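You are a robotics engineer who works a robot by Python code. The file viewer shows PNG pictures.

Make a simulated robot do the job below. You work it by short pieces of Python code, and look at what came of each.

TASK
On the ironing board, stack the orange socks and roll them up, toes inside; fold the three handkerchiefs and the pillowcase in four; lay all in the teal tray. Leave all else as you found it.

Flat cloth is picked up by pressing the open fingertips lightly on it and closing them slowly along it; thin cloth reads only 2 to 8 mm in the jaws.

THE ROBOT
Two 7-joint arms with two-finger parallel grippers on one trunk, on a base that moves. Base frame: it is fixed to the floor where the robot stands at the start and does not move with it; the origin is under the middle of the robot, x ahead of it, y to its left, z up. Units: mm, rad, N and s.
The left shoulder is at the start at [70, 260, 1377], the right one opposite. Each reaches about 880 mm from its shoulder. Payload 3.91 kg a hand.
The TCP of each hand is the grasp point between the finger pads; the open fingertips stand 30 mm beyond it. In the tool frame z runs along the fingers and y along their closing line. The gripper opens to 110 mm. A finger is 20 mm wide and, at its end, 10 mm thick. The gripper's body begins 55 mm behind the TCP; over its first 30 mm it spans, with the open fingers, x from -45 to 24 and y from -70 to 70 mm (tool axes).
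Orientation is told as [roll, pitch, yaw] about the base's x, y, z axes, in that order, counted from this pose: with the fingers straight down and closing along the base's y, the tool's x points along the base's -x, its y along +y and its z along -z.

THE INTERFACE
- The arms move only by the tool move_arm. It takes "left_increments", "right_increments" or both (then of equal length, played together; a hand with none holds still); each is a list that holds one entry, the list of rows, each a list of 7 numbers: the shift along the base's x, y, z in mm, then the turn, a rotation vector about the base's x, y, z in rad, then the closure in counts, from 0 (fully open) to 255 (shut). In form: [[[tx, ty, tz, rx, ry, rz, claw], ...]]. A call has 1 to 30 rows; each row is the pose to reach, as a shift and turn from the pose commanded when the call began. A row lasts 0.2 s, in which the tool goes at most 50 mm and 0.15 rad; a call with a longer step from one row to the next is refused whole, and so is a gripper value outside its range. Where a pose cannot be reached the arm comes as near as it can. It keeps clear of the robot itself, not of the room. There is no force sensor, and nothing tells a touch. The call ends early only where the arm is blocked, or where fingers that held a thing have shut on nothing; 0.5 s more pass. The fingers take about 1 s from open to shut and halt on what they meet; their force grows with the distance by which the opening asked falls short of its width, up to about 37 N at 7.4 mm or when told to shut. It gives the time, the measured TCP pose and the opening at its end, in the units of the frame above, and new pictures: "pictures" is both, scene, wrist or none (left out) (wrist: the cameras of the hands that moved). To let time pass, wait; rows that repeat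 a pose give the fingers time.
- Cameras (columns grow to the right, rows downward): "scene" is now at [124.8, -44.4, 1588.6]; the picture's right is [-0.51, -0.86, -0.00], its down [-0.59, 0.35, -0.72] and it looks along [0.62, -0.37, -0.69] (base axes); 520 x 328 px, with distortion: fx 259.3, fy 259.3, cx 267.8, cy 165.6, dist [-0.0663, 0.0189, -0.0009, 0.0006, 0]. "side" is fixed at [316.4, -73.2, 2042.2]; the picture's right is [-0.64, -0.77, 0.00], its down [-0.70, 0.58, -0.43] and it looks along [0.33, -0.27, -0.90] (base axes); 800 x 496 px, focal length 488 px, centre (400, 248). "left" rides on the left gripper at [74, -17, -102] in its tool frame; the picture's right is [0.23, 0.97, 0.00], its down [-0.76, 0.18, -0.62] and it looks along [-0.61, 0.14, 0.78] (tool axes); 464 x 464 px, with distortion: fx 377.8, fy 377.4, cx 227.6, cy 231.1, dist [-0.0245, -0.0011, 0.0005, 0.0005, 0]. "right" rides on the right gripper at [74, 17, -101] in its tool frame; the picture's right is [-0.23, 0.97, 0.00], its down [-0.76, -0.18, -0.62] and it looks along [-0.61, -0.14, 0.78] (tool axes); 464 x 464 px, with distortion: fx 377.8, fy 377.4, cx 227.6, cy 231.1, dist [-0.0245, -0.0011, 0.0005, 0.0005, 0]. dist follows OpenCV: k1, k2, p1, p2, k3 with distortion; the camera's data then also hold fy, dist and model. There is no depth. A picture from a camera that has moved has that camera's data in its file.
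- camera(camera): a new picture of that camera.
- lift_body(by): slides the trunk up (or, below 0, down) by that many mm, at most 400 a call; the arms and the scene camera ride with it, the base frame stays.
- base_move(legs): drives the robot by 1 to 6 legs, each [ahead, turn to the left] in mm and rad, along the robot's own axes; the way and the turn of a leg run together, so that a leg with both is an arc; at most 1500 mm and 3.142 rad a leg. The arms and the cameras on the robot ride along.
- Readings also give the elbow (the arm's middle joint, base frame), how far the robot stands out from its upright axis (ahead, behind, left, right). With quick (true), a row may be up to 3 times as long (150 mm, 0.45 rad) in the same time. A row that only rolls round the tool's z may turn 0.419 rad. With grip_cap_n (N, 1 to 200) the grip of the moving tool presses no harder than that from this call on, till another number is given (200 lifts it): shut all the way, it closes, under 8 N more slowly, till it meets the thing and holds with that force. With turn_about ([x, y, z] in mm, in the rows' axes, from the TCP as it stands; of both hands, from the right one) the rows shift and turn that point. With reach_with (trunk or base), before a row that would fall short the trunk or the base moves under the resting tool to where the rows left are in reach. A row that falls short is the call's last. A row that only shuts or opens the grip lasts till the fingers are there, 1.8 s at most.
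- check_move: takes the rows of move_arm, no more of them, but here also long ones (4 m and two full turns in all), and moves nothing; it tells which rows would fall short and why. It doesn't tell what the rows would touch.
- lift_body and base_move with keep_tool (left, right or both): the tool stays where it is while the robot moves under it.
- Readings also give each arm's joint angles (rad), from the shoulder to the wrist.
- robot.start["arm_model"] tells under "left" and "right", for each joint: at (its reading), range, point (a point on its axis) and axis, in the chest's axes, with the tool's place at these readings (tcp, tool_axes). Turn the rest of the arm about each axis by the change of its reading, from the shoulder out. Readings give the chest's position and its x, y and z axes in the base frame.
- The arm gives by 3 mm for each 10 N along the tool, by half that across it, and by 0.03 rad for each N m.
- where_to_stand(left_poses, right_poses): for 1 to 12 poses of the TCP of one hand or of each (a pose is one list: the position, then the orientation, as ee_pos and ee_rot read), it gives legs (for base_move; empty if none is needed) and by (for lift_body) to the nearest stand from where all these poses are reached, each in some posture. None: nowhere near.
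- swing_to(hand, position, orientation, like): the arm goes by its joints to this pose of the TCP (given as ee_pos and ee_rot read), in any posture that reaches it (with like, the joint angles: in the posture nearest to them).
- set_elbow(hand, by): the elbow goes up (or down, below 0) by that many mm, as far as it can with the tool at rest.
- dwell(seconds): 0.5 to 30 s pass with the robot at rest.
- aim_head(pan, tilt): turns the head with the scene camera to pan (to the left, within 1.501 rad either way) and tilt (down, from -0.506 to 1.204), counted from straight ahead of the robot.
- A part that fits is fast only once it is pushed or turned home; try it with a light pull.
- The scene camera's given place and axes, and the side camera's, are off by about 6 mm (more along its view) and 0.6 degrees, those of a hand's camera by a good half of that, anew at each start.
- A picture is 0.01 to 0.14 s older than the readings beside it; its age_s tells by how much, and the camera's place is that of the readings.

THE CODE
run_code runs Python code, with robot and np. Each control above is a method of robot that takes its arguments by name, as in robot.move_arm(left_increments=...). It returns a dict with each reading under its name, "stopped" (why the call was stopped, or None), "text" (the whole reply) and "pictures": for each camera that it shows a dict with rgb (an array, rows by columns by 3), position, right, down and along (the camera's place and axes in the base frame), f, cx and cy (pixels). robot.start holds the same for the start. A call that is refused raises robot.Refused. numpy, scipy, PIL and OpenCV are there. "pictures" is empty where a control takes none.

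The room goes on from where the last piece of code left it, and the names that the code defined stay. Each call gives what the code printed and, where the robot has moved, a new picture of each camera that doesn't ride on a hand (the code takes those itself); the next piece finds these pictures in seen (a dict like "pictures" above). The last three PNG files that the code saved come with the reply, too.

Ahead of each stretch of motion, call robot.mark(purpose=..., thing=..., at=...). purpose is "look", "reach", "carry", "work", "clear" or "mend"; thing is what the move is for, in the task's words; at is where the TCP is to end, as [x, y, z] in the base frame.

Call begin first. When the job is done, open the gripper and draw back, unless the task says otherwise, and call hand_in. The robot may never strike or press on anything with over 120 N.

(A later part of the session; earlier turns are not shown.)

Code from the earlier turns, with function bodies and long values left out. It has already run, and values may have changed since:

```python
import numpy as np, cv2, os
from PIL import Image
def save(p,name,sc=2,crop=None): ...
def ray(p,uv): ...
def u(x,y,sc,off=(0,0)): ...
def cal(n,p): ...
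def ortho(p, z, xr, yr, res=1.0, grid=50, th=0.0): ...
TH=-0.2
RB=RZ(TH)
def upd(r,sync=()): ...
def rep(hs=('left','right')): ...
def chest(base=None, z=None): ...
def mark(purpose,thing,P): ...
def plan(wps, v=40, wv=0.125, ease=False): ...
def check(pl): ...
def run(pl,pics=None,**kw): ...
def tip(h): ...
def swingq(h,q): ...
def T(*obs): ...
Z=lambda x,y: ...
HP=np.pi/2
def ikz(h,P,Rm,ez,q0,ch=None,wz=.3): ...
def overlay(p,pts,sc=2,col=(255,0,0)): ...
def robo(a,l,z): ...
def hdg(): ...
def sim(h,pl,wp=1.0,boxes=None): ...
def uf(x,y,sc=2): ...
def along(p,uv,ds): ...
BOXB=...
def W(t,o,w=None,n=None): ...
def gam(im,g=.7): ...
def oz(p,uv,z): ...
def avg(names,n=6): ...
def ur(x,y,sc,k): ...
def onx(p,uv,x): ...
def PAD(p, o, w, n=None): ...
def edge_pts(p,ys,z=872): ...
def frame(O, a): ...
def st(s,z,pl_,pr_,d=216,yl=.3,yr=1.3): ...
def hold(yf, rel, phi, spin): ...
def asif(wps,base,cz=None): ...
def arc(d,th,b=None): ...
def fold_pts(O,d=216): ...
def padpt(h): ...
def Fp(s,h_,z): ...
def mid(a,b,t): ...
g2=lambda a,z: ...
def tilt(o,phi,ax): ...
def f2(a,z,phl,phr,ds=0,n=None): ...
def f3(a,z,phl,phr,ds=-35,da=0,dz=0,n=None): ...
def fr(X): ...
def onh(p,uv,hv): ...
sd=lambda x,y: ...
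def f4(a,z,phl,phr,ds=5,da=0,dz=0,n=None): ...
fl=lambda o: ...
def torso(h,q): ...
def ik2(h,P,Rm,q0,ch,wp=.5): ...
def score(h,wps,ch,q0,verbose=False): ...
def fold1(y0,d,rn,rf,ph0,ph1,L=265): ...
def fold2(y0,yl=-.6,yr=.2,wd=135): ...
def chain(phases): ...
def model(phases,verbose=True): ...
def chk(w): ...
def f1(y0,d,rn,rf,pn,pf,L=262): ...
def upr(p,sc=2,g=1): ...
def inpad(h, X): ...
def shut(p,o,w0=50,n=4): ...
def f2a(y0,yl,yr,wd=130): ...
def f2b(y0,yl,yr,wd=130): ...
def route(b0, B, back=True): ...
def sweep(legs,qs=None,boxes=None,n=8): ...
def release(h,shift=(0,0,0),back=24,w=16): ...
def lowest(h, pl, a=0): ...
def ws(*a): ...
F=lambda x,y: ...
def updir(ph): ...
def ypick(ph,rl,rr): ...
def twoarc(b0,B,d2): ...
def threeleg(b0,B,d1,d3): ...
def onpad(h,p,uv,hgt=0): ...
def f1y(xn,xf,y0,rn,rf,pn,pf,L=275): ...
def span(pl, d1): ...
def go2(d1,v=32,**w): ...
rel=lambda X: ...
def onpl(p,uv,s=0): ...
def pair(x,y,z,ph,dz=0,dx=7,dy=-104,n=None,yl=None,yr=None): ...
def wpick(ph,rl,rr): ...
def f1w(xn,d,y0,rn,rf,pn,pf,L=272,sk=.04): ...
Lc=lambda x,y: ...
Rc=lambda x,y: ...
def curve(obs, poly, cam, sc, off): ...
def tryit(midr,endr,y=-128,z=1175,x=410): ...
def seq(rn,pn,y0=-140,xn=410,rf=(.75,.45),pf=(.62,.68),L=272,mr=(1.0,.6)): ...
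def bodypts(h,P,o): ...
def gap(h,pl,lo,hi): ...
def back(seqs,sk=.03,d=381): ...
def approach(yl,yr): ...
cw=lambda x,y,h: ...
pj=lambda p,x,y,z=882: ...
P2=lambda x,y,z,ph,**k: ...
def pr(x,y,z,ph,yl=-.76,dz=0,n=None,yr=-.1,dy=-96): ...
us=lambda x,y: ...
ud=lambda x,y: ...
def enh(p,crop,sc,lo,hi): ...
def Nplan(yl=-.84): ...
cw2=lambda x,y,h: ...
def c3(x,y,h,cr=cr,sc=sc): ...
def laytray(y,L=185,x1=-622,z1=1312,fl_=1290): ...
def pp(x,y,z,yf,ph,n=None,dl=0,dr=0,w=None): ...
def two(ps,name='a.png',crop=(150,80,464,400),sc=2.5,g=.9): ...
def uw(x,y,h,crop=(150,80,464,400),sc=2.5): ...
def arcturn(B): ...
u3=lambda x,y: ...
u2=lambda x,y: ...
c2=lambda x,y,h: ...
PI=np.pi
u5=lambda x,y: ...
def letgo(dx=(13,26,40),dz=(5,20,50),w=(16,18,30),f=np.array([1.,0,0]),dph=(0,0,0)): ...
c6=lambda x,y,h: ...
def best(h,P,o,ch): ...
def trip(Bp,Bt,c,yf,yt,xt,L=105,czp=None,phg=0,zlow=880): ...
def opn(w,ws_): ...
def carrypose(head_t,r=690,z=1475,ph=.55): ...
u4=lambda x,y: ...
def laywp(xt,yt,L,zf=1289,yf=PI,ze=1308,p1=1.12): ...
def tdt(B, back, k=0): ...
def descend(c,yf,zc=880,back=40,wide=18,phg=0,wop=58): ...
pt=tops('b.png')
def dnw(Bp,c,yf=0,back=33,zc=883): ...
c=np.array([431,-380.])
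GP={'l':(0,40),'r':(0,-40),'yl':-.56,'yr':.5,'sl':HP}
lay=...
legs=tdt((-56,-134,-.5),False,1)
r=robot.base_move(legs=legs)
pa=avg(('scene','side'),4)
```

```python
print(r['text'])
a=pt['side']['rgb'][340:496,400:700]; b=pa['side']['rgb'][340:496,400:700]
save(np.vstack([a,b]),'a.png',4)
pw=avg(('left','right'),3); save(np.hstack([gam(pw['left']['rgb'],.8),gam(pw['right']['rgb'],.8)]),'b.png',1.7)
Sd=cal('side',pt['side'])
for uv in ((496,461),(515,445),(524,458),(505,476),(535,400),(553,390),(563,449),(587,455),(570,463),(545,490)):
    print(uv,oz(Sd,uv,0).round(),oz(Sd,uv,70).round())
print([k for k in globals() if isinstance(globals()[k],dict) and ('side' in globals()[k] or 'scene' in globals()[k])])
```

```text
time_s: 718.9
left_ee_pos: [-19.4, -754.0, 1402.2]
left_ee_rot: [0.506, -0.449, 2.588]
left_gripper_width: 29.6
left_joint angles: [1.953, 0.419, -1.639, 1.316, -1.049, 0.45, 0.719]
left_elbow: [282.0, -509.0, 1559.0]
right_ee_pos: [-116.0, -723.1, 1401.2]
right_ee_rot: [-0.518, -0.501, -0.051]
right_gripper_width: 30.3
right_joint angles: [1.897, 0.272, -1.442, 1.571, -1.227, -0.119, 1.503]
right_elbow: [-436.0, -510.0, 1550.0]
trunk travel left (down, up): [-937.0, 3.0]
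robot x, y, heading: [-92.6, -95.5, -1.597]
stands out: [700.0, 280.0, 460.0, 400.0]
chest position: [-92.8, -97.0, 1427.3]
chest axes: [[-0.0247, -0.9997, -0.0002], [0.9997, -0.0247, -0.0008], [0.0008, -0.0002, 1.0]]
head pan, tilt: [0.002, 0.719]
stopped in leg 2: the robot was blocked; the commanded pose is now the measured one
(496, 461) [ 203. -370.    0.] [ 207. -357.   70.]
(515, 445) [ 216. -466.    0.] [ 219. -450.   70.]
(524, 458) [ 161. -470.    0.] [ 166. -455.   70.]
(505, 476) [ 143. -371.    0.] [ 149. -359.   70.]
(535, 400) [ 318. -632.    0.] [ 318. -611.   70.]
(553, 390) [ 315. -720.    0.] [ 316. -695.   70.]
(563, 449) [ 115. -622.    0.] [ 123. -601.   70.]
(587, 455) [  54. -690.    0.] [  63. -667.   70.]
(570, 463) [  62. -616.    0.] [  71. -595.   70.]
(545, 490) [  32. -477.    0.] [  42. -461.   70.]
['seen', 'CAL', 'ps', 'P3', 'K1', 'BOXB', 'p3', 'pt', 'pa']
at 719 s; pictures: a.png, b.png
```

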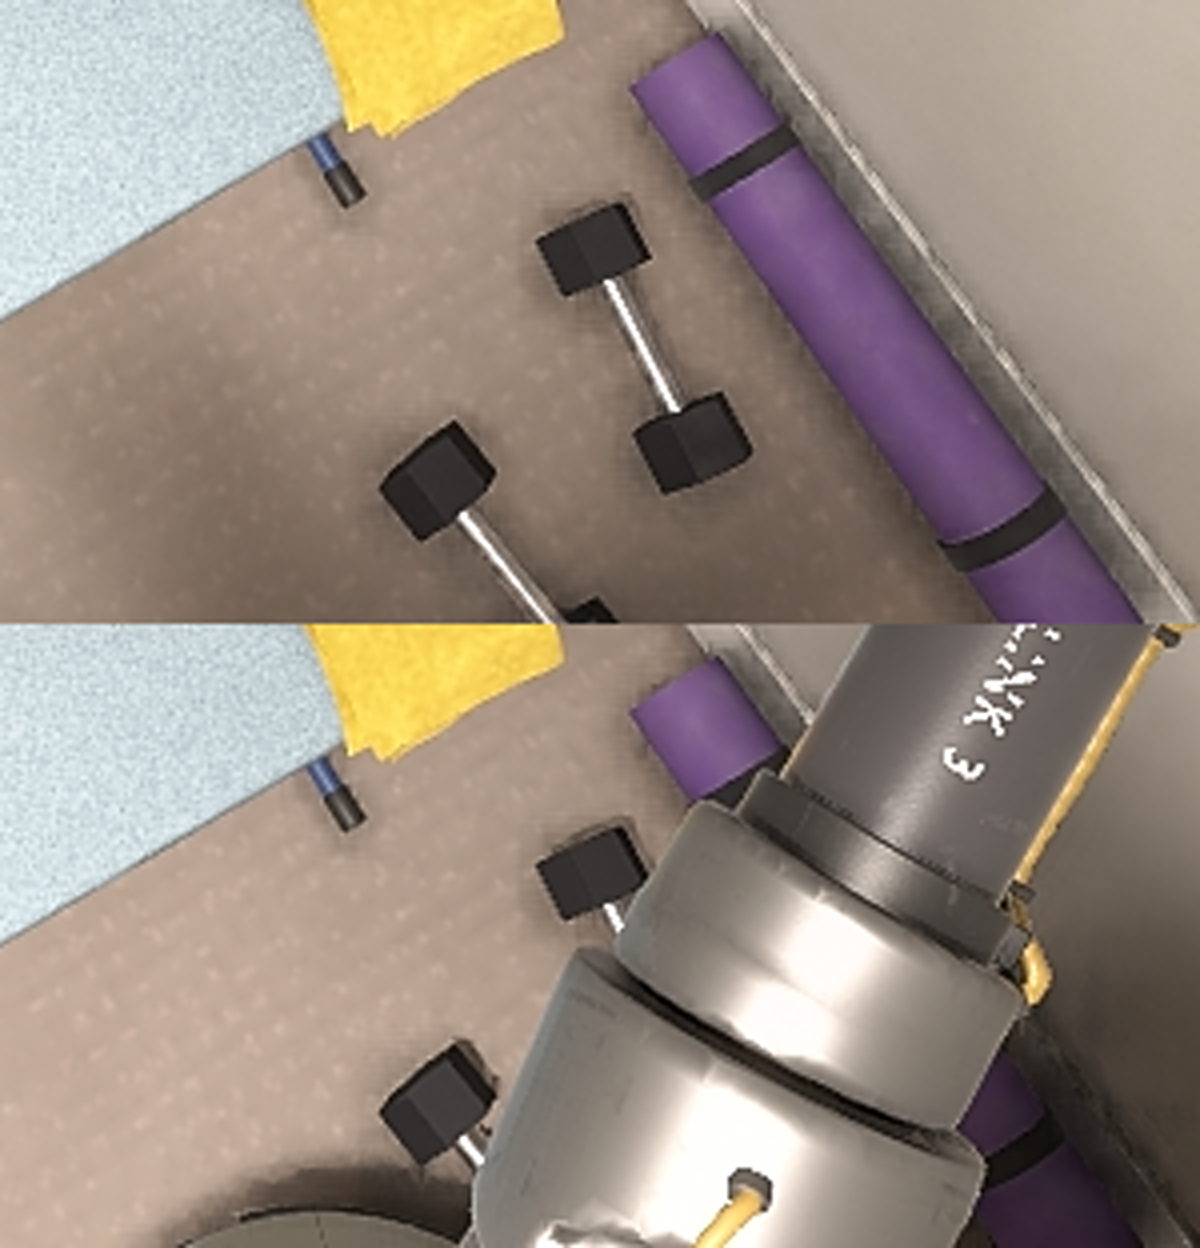

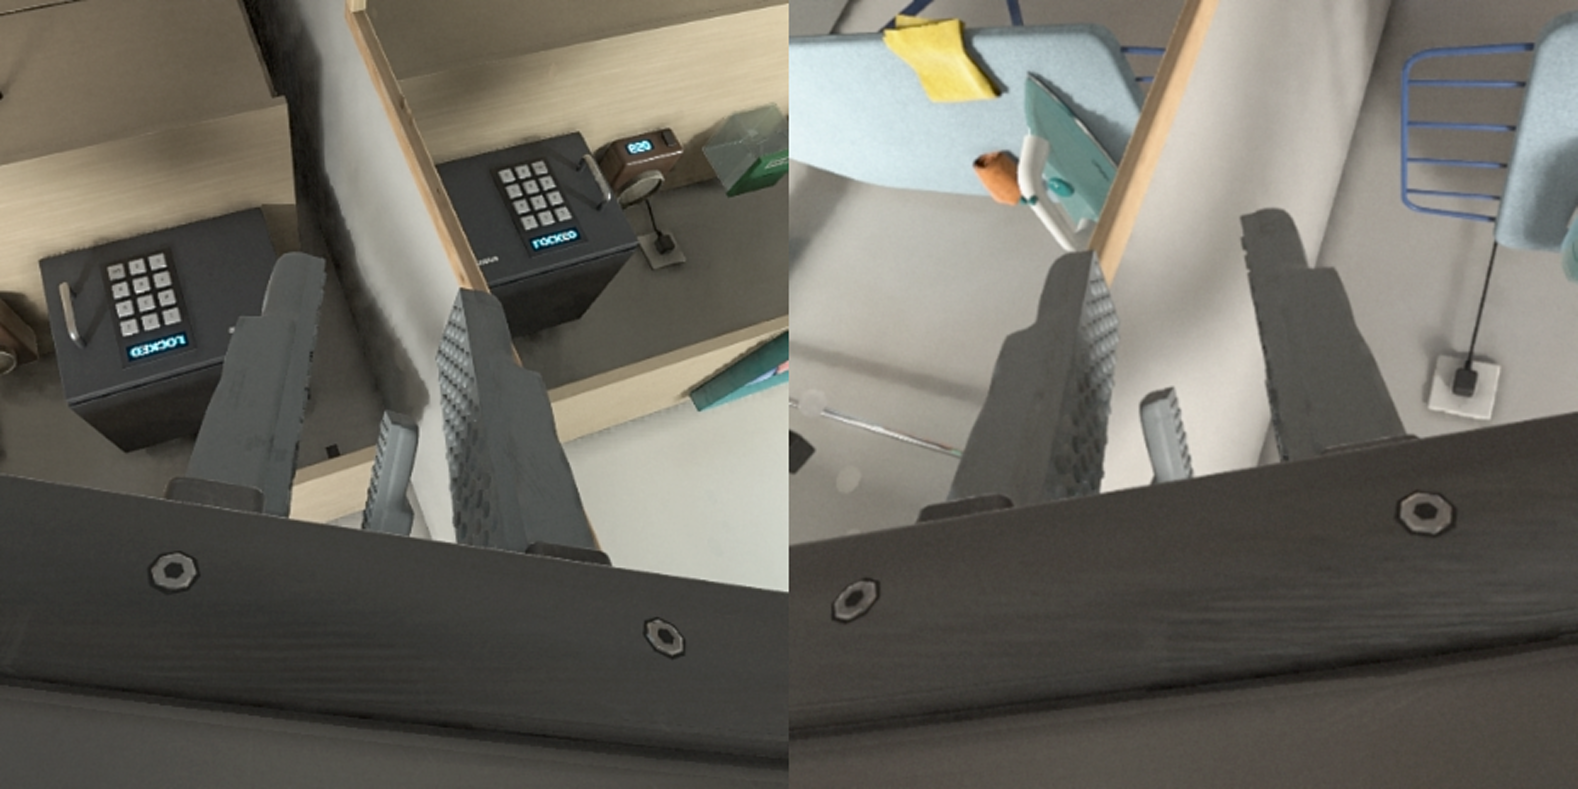

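```python
for Bxy in ((-72,-112),(-74,-98)):
  for hd in (-.45,-.55,-.65):
    for cz_ in (1427,1370):
      Bp=(*Bxy,hd); t=chk(chain([(Bp,cz_,dnw(Bp,c))])); print(Bp,cz_,t[:110])
```

```text
(-72, -112, -0.45) 1427 left hand would fall short: row 5, 6 (row 5: the arm would meet the robot's body; short by 19.0 mm and 0.0 rad
(-72, -112, -0.45) 1370 every row is in reach
(-72, -112, -0.55) 1427 every row is in reach
(-72, -112, -0.55) 1370 every row is in reach
(-72, -112, -0.65) 1427 right hand would fall short: row 6 (row 6: the arm is stretched; short by 16.0 mm and 0.0 rad; the last pose i
(-72, -112, -0.65) 1370 every row is in reach
(-74, -98, -0.45) 1427 left hand would fall short: row 5, 6 (row 5: the arm would meet the robot's body; short by 35.0 mm and 0.0 rad
(-74, -98, -0.45) 1370 every row is in reach
(-74, -98, -0.55) 1427 left hand would fall short: row 5, 6 (row 5: the arm would meet the robot's body; short by 11.0 mm and 0.0 rad
(-74, -98, -0.55) 1370 every row is in reach
(-74, -98, -0.65) 1427 right hand would fall short: row 6 (row 6: the arm is stretched; short by 23.0 mm and 0.0 rad; the last pose i
(-74, -98, -0.65) 1370 every row is in reach
at 719 s; pictures: scene, side
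```

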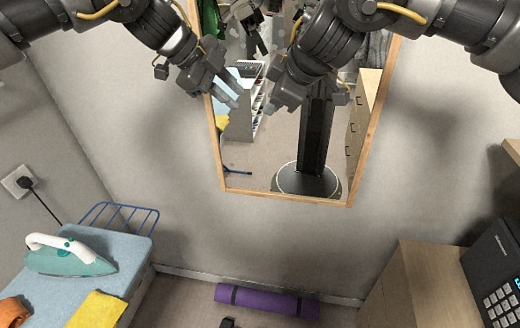

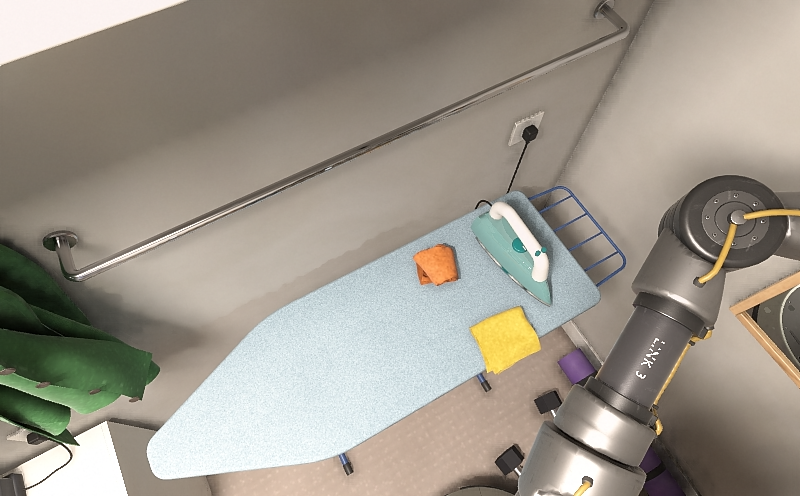

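```python
legs=[[-15,0],[0,float(-.52-hdg())]]; sweep(legs,n=10)
mark('mend','yellow handkerchief',(490,-430,1400))
r=robot.base_move(legs=legs); upd(r,('left','right')); print(r['stopped'],chest()[0].round(1),round(hdg(),3))
if not r['stopped']:
    mark('reach','yellow handkerchief',(400,-380,883))
    r=robot.lift_body(by=-70); upd(r,('left','right')); print(r['stopped'])
rep()
pa=avg(('scene','side'),4); S=cal('scene',pa['scene'])
save(pa['scene'],'a.png',3)
a=pt['side']['rgb'][340:496,400:700]; b=pa['side']['rgb'][340:496,400:700]
save(np.vstack([a,b]),'b.png',3)
print(tip('left').round(),tip('right').round())
```

```text
end [-74.38 -97.22  -0.52] {'shelf': (193, 'right'), 'tray': (187, 'right'), 'dehum': (661, 'right'), 'bwall': (518, 'right'), 'board': (477, 'right'), 'iron': (330, 'left'), 'rail': (154, 'left'), 'wall': (243, 'left'), 'coat': (281, 'left'), 'side': (121, 'left'), 'plug': (442, 'left')}
None [ -75.7 -101.1 1427.3] -0.521
None
left pos [ 537.8 -345.  1332.3] err [0. 0. 0.] rot err [0. 0. 0.] w 29.6 q [ 1.95  0.42 -1.64  1.32 -1.05  0.45  0.72] elbow [ 466.   36. 1489.]
right pos [ 464.7 -416.  1331.8] err [0. 0. 0.] rot err [0. 0. 0.] w 30.3 q [ 1.9   0.27 -1.44  1.57 -1.23 -0.12  1.5 ] elbow [ 126. -596. 1481.]
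t 723.6 stopped None chest z 1356.9
[ 535. -363. 1309.] [ 484. -413. 1309.]
at 724 s; pictures: scene, side, a.png, b.png
```

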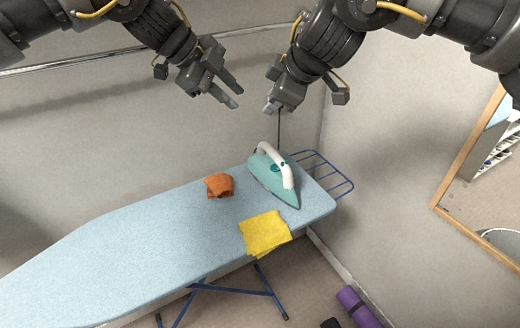

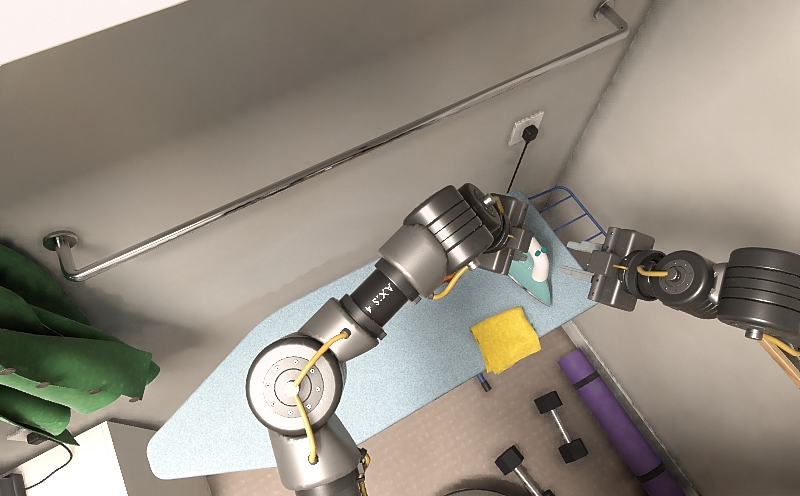

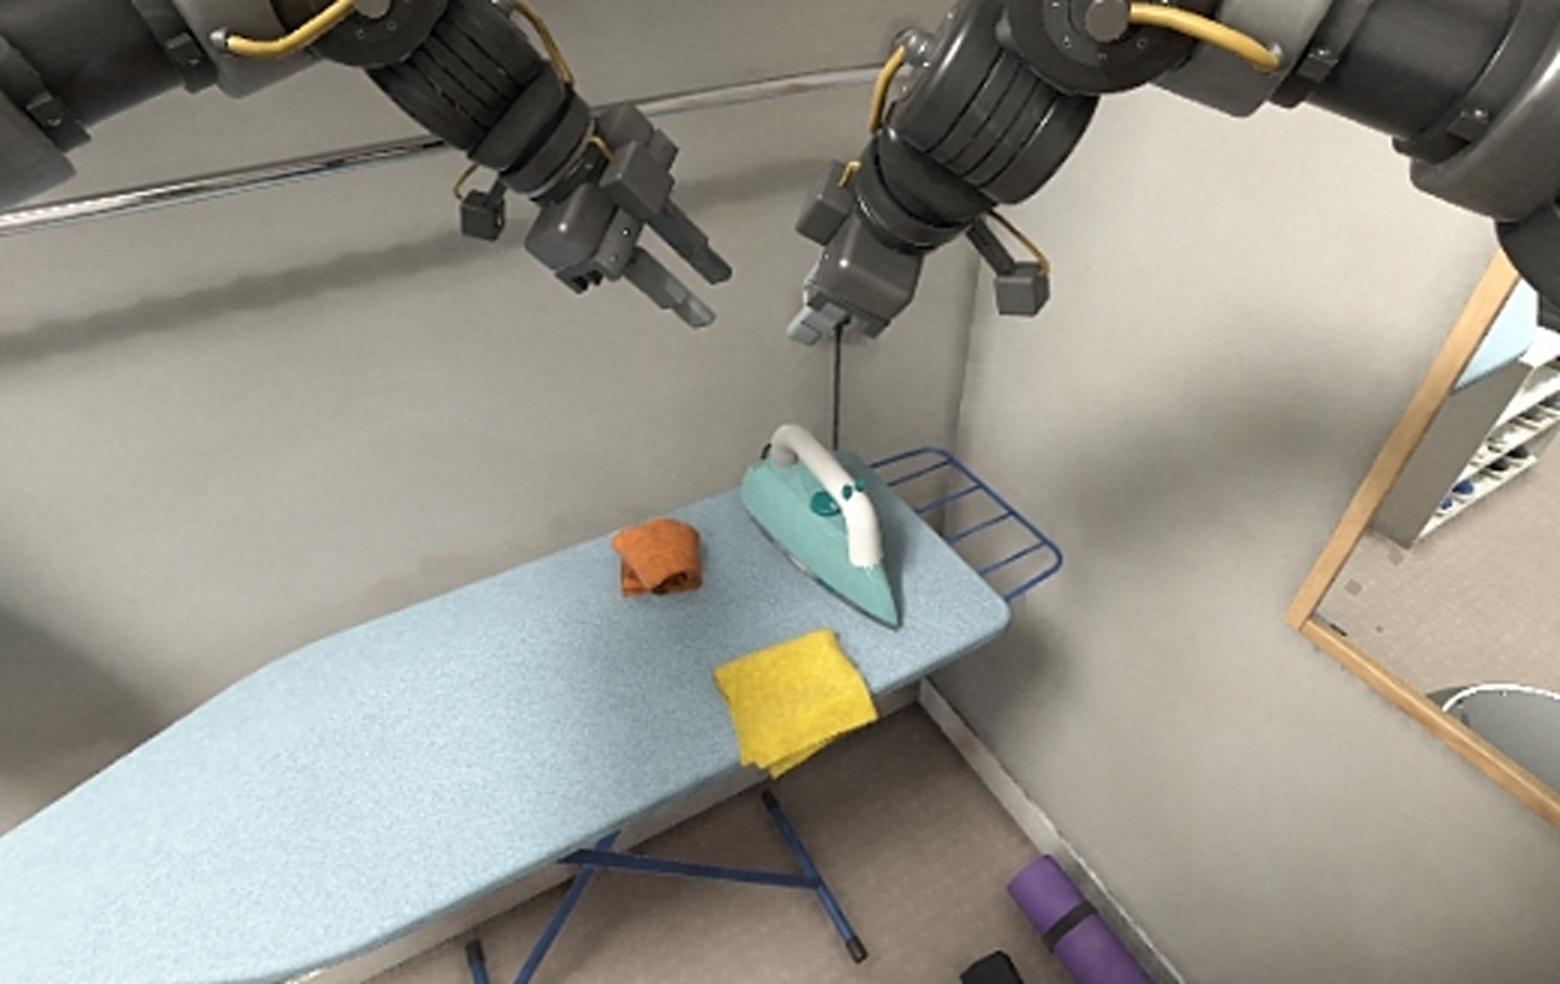

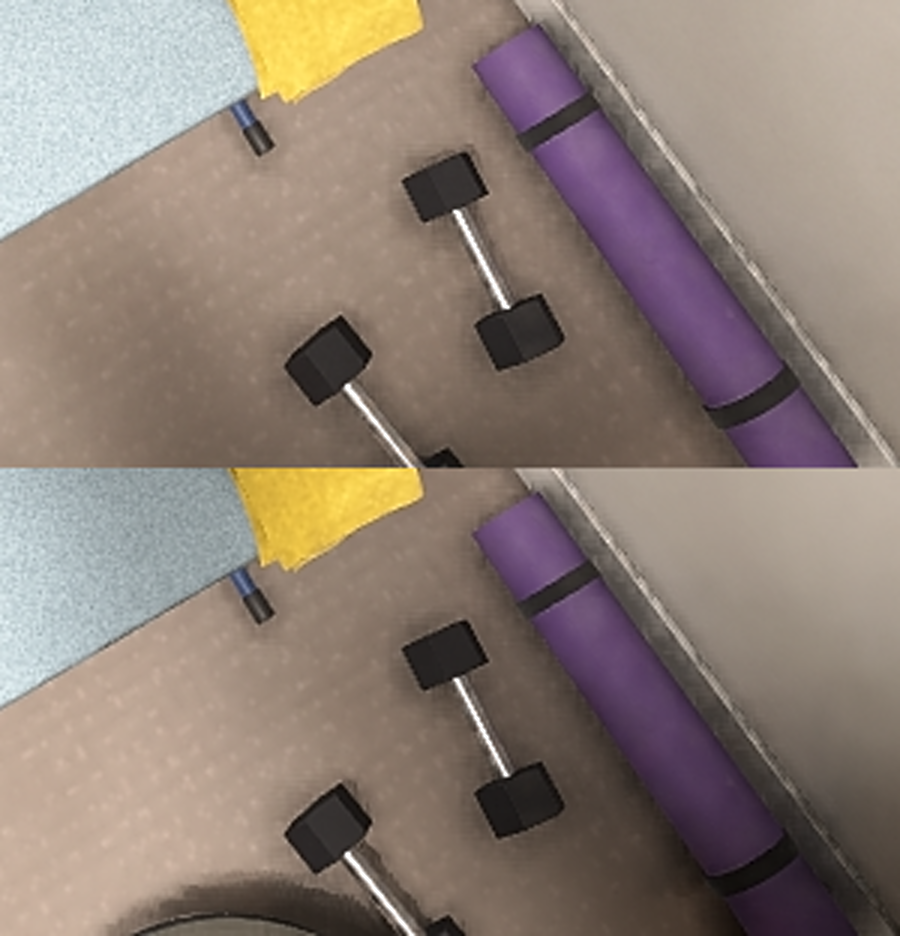

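```python
pa=avg(('scene','side'),8); S=cal('scene',pa['scene']); Sd=cal('side',pa['side'])
a=cv2.resize(pa['scene']['rgb'][200:268,230:302],None,fx=11,fy=11,interpolation=cv2.INTER_CUBIC)
b=cv2.resize(pa['side']['rgb'][302:382,464:549],None,fx=9.35,fy=9.35,interpolation=cv2.INTER_CUBIC)
Image.fromarray(np.hstack([a,b[:a.shape[0]]])).save('a.png')
Bp=(*chest()[0][:2],hdg()); c=np.array([430,-381.]); f=np.array([1.,0]); Bx=np.array(Bp[:2]); hf=np.array([np.cos(Bp[2]),np.sin(Bp[2])])
dn=opn(ws(pp(535,-375,1190,Bp[2]*.85,.55),pp(490,-365,1070,Bp[2]*.45,.15),pp(425,-375,985,-.05,0),pp(*(c-36*f),935,0,0),pp(*(c-35*f),880,0,0)),(40,52,64,76,76))
pl=plan(dn,46,.14); print(len(pl['left']),check(pl)); model([(Bp,None,dn)])
for h in dn: print(h,'iron',min(gap(h,pl,*BOXB['iron'])),'board',min(gap(h,pl,*BOXB['board'])))
```

```text
16 every row is in reach
left
  base [ -75.73 -101.06   -0.52]
     [ 552. -339. 1190.] [ 1.48  0.72 -1.54  1.97 -0.52 -0.65  0.59] m 0.55 elb [ 491.  134. 1329.] board 275 iron 183
     [ 499. -326. 1070.] [ 0.85  0.5  -1.72  1.93  1.12 -0.8  -0.98] m 0.35 elb [ 414.   98. 1124.] board 129 iron 133
     [ 427. -335.  985.] [ 0.29  0.17 -1.31  1.64  1.18 -0.29 -1.43] m 0.28 elb [233.  63. 997.] board 64 iron 136
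     [ 394. -341.  935.] [ 0.12  0.03 -1.14  1.45  1.09 -0.06 -1.43] m 0.1 elb [156.  45. 982.] board 36 iron 148
     [ 395. -341.  880.] [ 0.13 -0.02 -1.14  1.18  1.09  0.05 -1.24] m 0.03 elb [150.  27. 984.] board 29 iron 147
right
  base [ -75.73 -101.06   -0.52]
     [ 518. -411. 1190.] [ 1.55  0.4  -1.62  1.79 -0.54 -0.66  0.65] m 0.53 elb [ 110. -643. 1348.] board 275 iron 139
     [ 481. -404. 1070.] [ 1.04  0.5  -1.7   1.71  0.4  -0.38 -0.43] m 0.8 elb [  36. -643. 1177.] board 138 iron 53
     [ 423. -415.  985.] [ 0.79  0.55 -1.64  1.49  0.49  0.16 -0.61] m 0.8 elb [ -22. -629. 1117.] board 64 iron 71
     [ 394. -421.  935.] [ 0.68  0.55 -1.57  1.37  0.45  0.35 -0.65] m 0.71 elb [ -45. -615. 1092.] board 36 iron 94
     [ 395. -421.  880.] [ 0.59  0.44 -1.49  1.12  0.43  0.52 -0.68] m 0.54 elb [ -39. -576. 1062.] board 29 iron 93
left iron 188 board 68
right iron 87 board 80
at 724 s; pictures: scene, side, a.png
```

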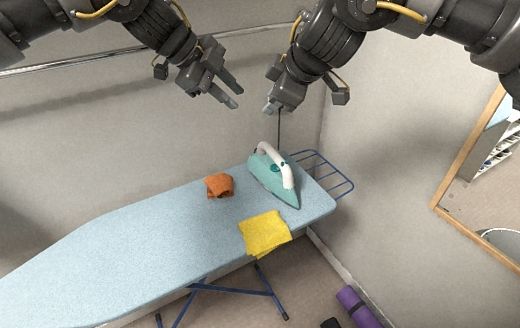

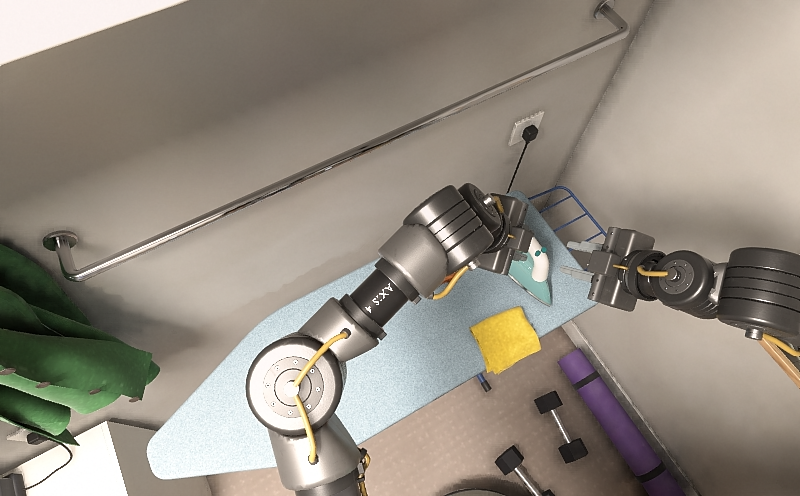

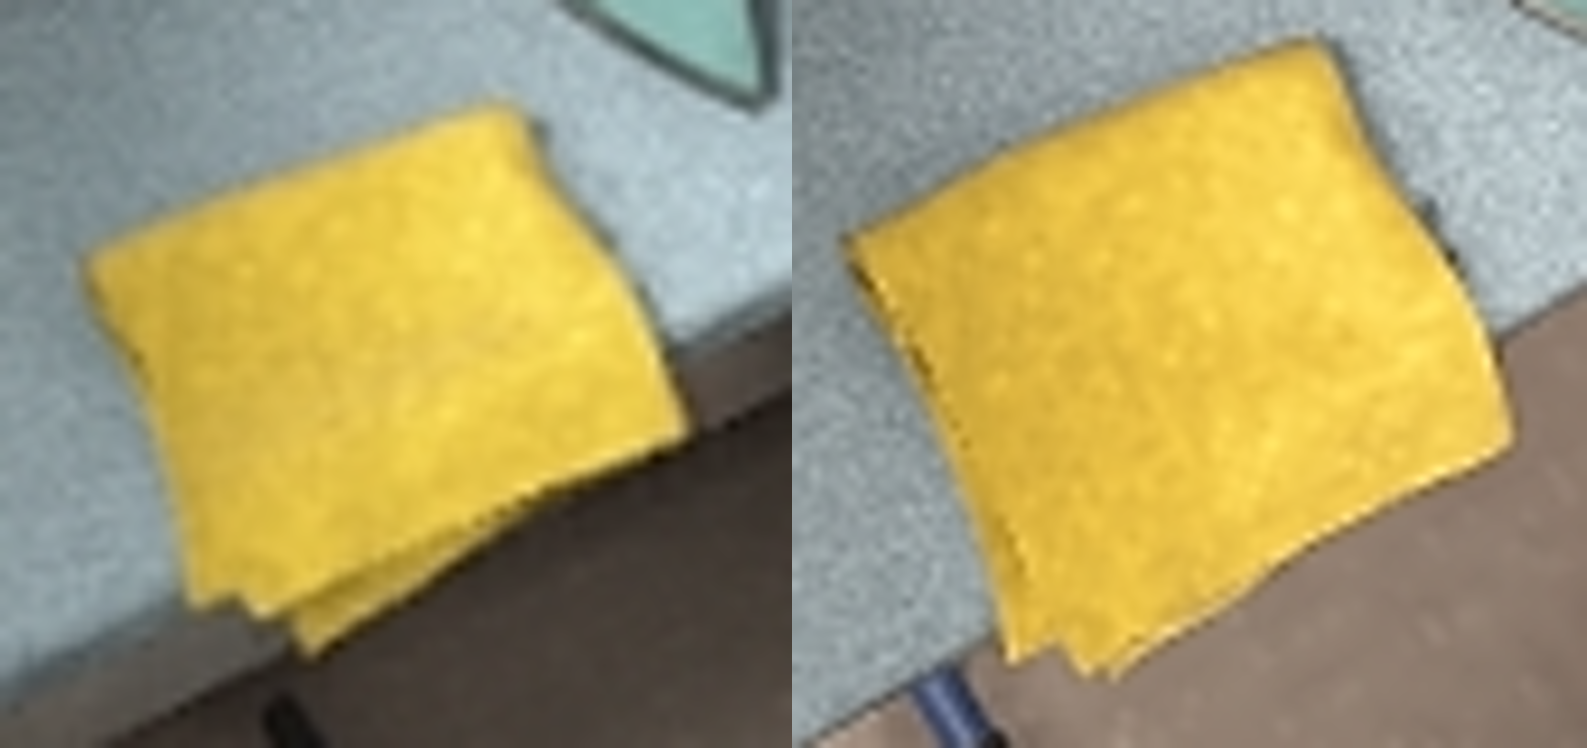

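```python
mark('reach','yellow handkerchief',(370,-381,880))
r=run(pl); rep()
ps=avg(('left','right'),4); two(ps,'a.png',crop=(110,60,464,420),sc=2.2); CR=((110,60,464,420),2.2)
```

```text
left pos [ 370.2 -324.8  880.1] err [0.6 0.2 0.1] rot err [ 0.002 -0.001 -0.001] w 75.5 q [ 0.18 -0.01 -1.25  1.14  1.17 -0.02 -1.18] elbow [164.  24. 987.]
right pos [ 369.9 -435.6  878.8] err [ 1.2 -0.2 -1.2] rot err [ 0.    -0.    -0.005] w 76.2 q [ 0.74  0.39 -1.95  1.    0.86  0.39 -0.34] elbow [   2. -577. 1082.]
t 728.1 stopped None chest z 1357.2
at 728 s; pictures: scene, side, a.png
```

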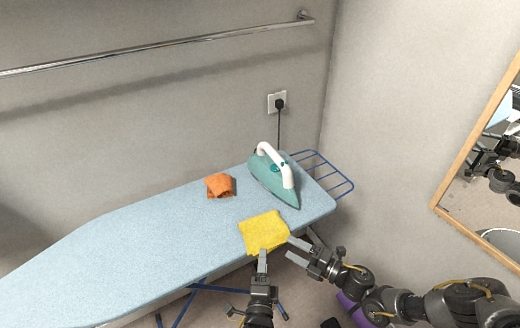

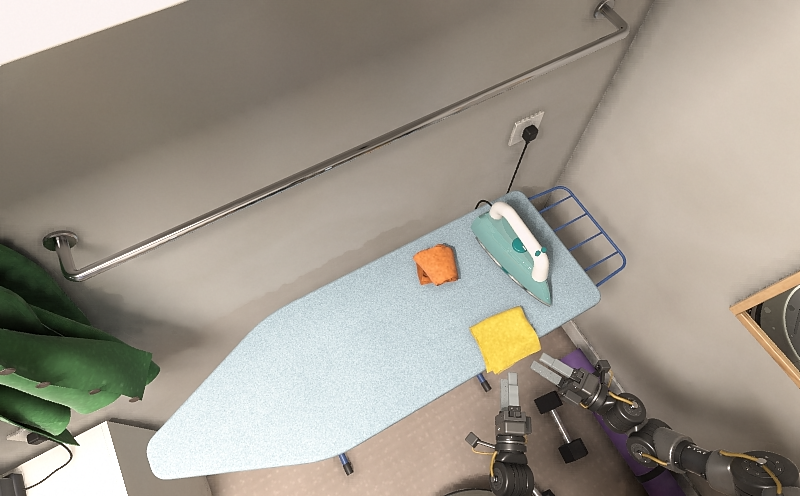

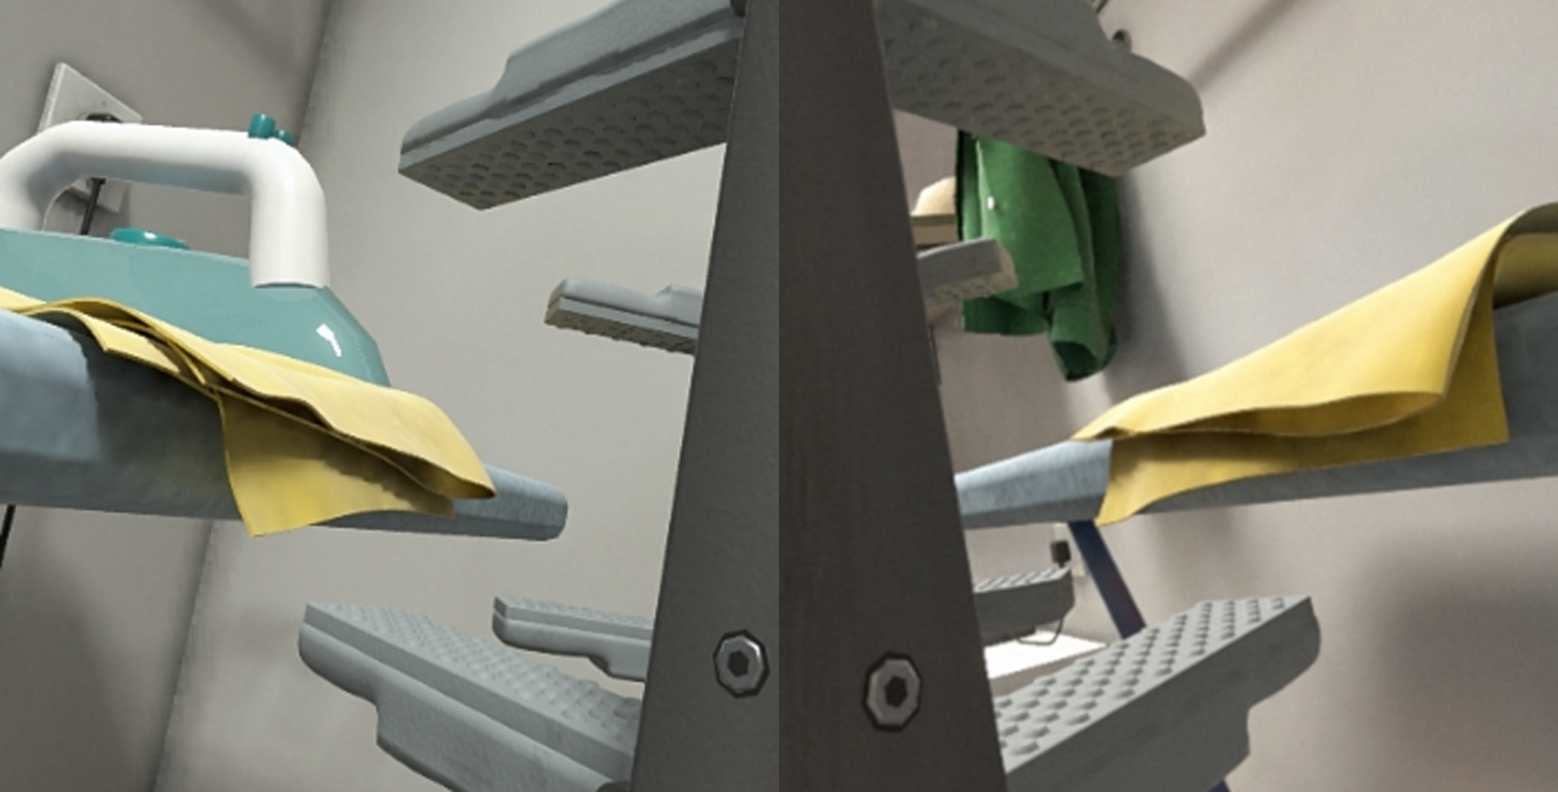

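```python
ps=avg(('left','right'),10); L_=cal('left',ps['left']); R_=cal('right',ps['right'])
cl=(125,185,345,310); crr=(235,145,464,305)
iml=np.rot90(np.rot90(gam(ps['left']['rgb'],.8),-1),2); imr=np.rot90(gam(ps['right']['rgb'],.7),-1)
# upright left picture: column = 463 - rotated column
x0=464-464; 
Lfull=iml; Rfull=imr
def upL(x,y): 
    a,b=463-x,463-y; return (b,463-a)
def upR(x,y): return (y,463-x)
save(Lfull,'a.png',7,crop=(10,180,235,315)); save(Rfull,'b.png',6.5,crop=(225,140,464,310))
for nm,l,rr in (('D left corner',(252,535),(1100,524)),('AB crease end',(495,493),(1445,395)),('CD right',(452,514),(1508,440)),('ear',(105,350),(1072,440))):
    print(nm,T((L_,uw(*l,'left',*CR)),(R_,uw(*rr,'right',*CR))))
```

```text
D left corner (array([ 413.1, -331.4,  851. ]), [0.3, 0.3])
AB crease end (array([ 413.5, -451.1,  866.4]), [0.5, 0.5])
CD right (array([ 425.6, -449.7,  858. ]), [0.2, 0.2])
ear (array([ 423.7, -301. ,  875.7]), [0.7, 0.7])
at 728 s; pictures: a.png, b.png
```

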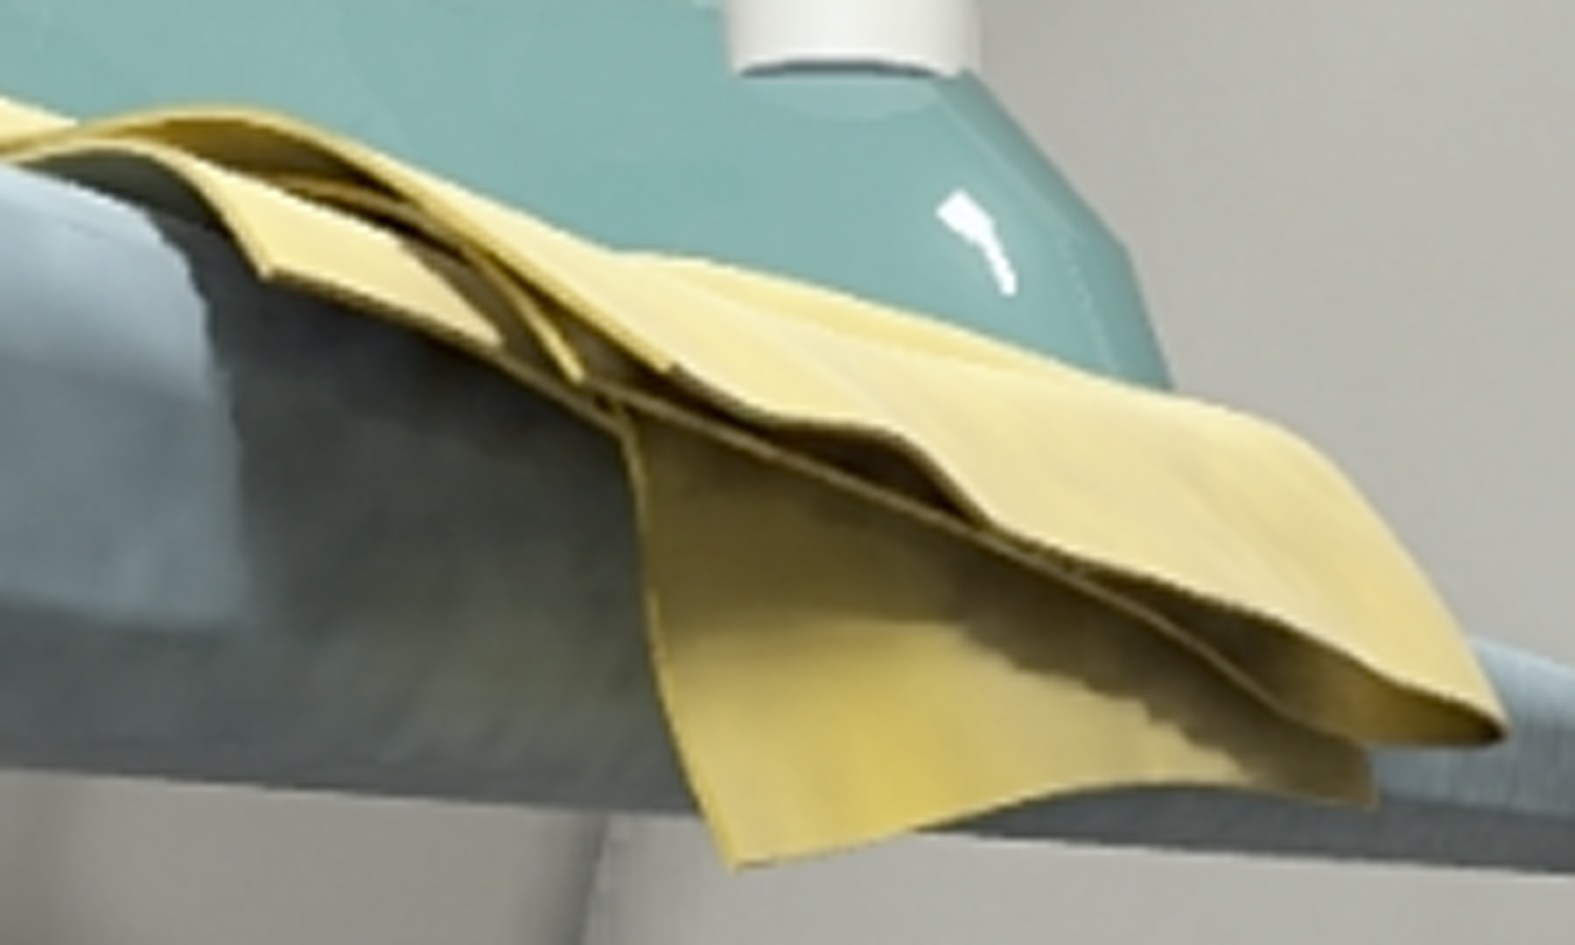

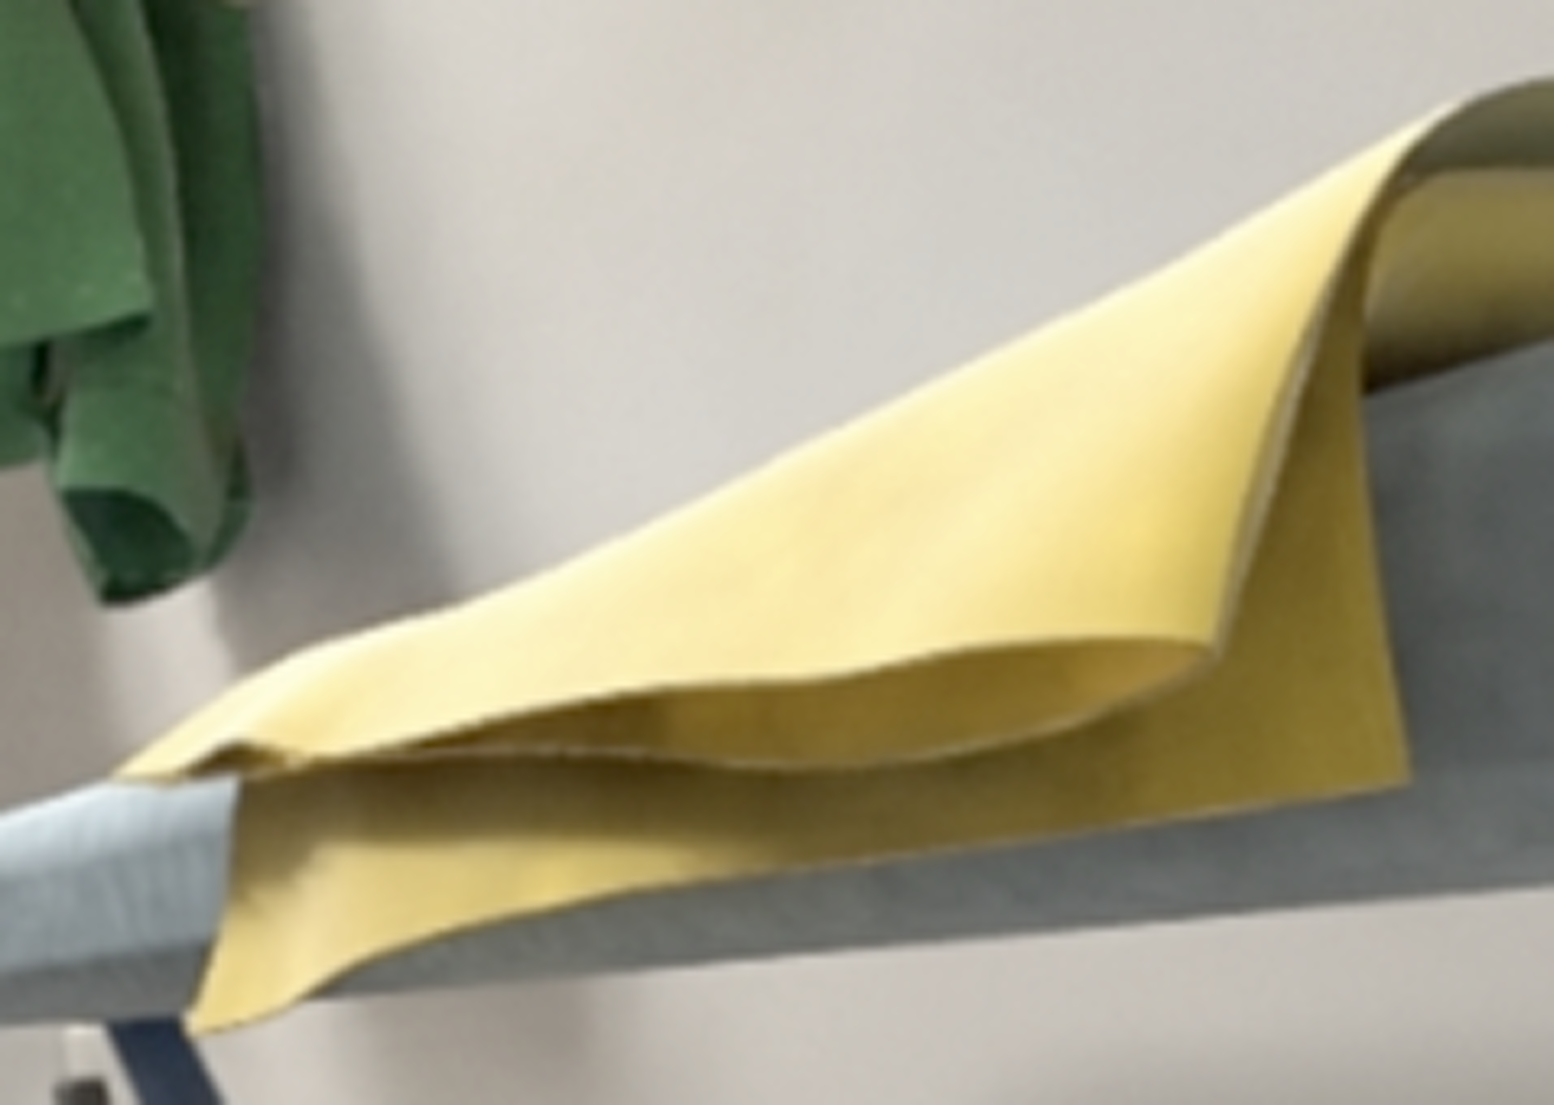

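```python
def ony(p,uv,y):
    o,v=ray(p,uv); o=RB.T@o; v=RB.T@v; return o+v*(y-o[1])/v[1]
for q in ((1554,165),(1420,175),(1375,230),(1363,330),(1380,550),(1410,785)):
    print(q,ony(R_,upR(*u(*q,6.5,(225,140))),-450.5).round(1))
print('board edge', [oz(L_,upL(*u(*q,7,(10,180))),853).round(1) for q in ((0,768),(600,808),(1500,868))],[oz(R_,upR(*u(*q,6.5,(225,140))),853).round(1) for q in ((350,998),(1000,940),(1540,888))])
def scoop(x,z,ph,w,n,yl=-345,yr=-425,dxr=1.):
    return (PAD((x,yl,z),hold(0,GP['yl'],ph,HP),w,n),PAD((x+dxr,yr,z),hold(0,GP['yr'],ph,-HP),w,n))
for ph in (-.25,-.35,-.45):
    w=ws(scoop(410,843,ph*.8,70,3),scoop(427,846,ph,66,2),scoop(427,858,ph,60,2),scoop(420,872,ph,56,3))
    pl=plan(w); print(ph,check(pl))
model([(Bp,None,w)])
```

```text
(1554, 165) [ 448.6 -450.5  889. ]
(1420, 175) [ 437.4 -450.5  888.9]
(1375, 230) [ 432.8 -450.5  886.1]
(1363, 330) [ 429.9 -450.5  880.8]
(1380, 550) [ 426.9 -450.5  869.4]
(1410, 785) [ 424.7 -450.5  857.6]
board edge [array([ 412.7, -283.9,  853. ]), array([ 414.4, -321.2,  853. ]), array([ 419.2, -473. ,  853. ])] [array([ 412.5, -361. ,  853. ]), array([ 413.1, -432.6,  853. ]), array([ 414.4, -463.6,  853. ])]
-0.25 left hand would fall short: row 4, 5, 6, 7 (row 4: the arm would meet the robot's body; short by 9.0 mm and 0.052 rad; another posture of the arm reaches the last pose; with reach_with the robot looks for a place from which the rows are in reach)
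-0.35 left hand would fall short: row 3, 4, 5, 6, 7, 8, 9, 10 (row 3: the arm would meet the robot's body; short by 4.0 mm and 0.105 rad; the last pose is in reach with the trunk moved by -50.0 mm; with reach_with the robot looks for a place from which the rows are in reach)
-0.45 left hand would fall short: row 2, 3, 4, 5, 6, 7, 8, 9, 10 (row 2: the arm would meet the robot's body; short by 3.0 mm and 0.07 rad; the last pose is in reach with the trunk moved by -50.0 mm; with reach_with the robot looks for a place from which the rows are in reach)
right hand would fall short: row 4, 5, 6, 7, 8 (row 4: the arm is stretched; short by 3.0 mm and 0.017 rad; another posture of the arm reaches the last pose; with reach_with the robot looks for a place from which the rows are in reach)
left
  base [ -75.73 -101.06   -0.52]
     [ 398. -345.  876.] [ 0.28 -0.39 -0.67  0.22  1.25  0.93 -0.95] m -0.14 elb [ 137. -110. 1035.] board 17 iron 140
     [ 413. -345.  876.] [ 0.32 -0.39 -0.38  0.22  0.99  1.23 -1.23] m -0.09 elb [ 157. -111. 1038.] board 1 iron 131
     [ 414. -345.  885.] [ 0.32 -0.39 -0.47  0.22  1.11  1.16 -1.11] m -0.1 elb [ 155. -113. 1039.] board -3 iron 129
     [ 408. -345.  897.] [ 0.32 -0.39 -0.62  0.2   1.28  1.03 -0.96] m -0.11 elb [ 148. -115. 1039.] board 2 iron 130
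right
  base [ -75.73 -101.06   -0.52]
     [ 399. -425.  876.] [ 0.51  0.06 -1.11  0.35  0.52  1.28 -0.79] m -0.02 elb [  28. -456. 1033.] board 16 iron 84
     [ 414. -425.  876.] [ 0.59  0.   -0.95  0.18  0.    1.44 -1.29] m -1.26 elb [  63. -452. 1052.] board 2 iron 72
     [ 415. -425.  885.] [ 0.6   0.   -0.95  0.18 -0.    1.44 -1.28] m -0.69 elb [  65. -453. 1054.] board -1 iron 67
     [ 409. -425.  897.] [ 0.53  0.1  -0.94  0.45 -0.    1.31 -1.28] m 0.07 elb [  28. -477. 1040.] board 2 iron 67
at 728 s; pictures: scene, side
```

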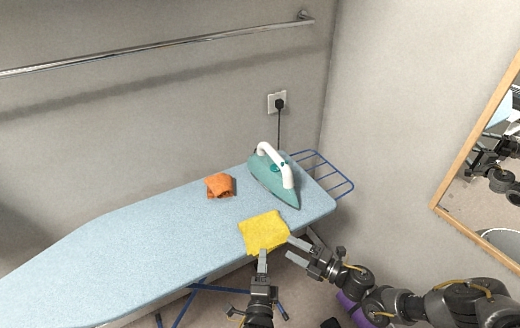

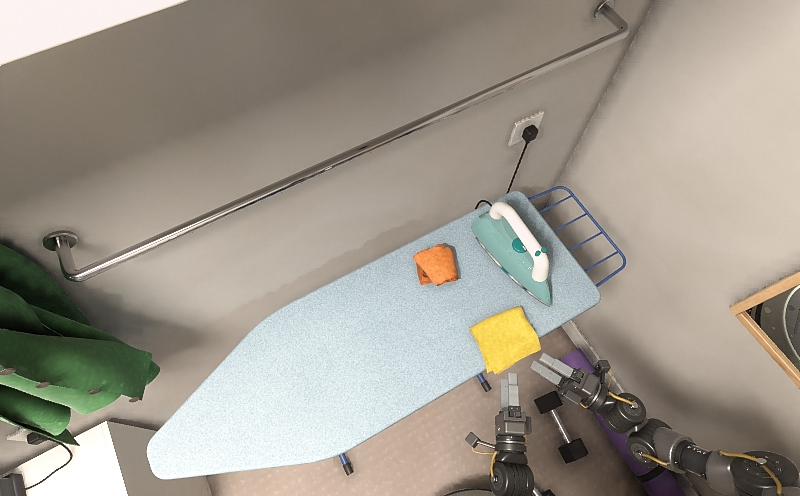

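```python
print([onx(L_,upL(*u(*q,7,(10,180))),436).round(1) for q in ((0,768),(600,808),(1500,868))],[onx(R_,upR(*u(*q,6.5,(225,140))),436).round(1) for q in ((350,998),(1000,940),(1540,888))])
def sc2(xl,xr,zl,zr,pl_,pr_,w,n): return (PAD((xl,-345,zl),hold(0,GP['yl'],pl_,HP),w,n),PAD((xr,-425,zr),hold(0,GP['yr'],pr_,-HP),w,n))
for a,b in ((-.1,-.3),(-.15,-.33)):
    w=ws(sc2(410,411,841,843,a*.6,b*.6,70,2),sc2(428,429,844,849,a,b,66,2),sc2(428,429,853,858,a,b,62,2),sc2(422,421,867,869,a,b,58,2),sc2(419,417,880,880,a,b,54,2))
    pl=plan(w); print(a,b,len(pl['left']),check(pl))
```

```text
[array([ 436. , -304.6,  850.3]), array([ 436. , -349.1,  850.5]), array([ 436. , -521.5,  851.2])] [array([ 436. , -318.4,  850.5]), array([ 436. , -408.1,  850.5]), array([ 436. , -447.6,  850.7])]
-0.1 -0.3 10 every row is in reach
-0.15 -0.33 10 every row is in reach
at 728 s; pictures: scene, side
```

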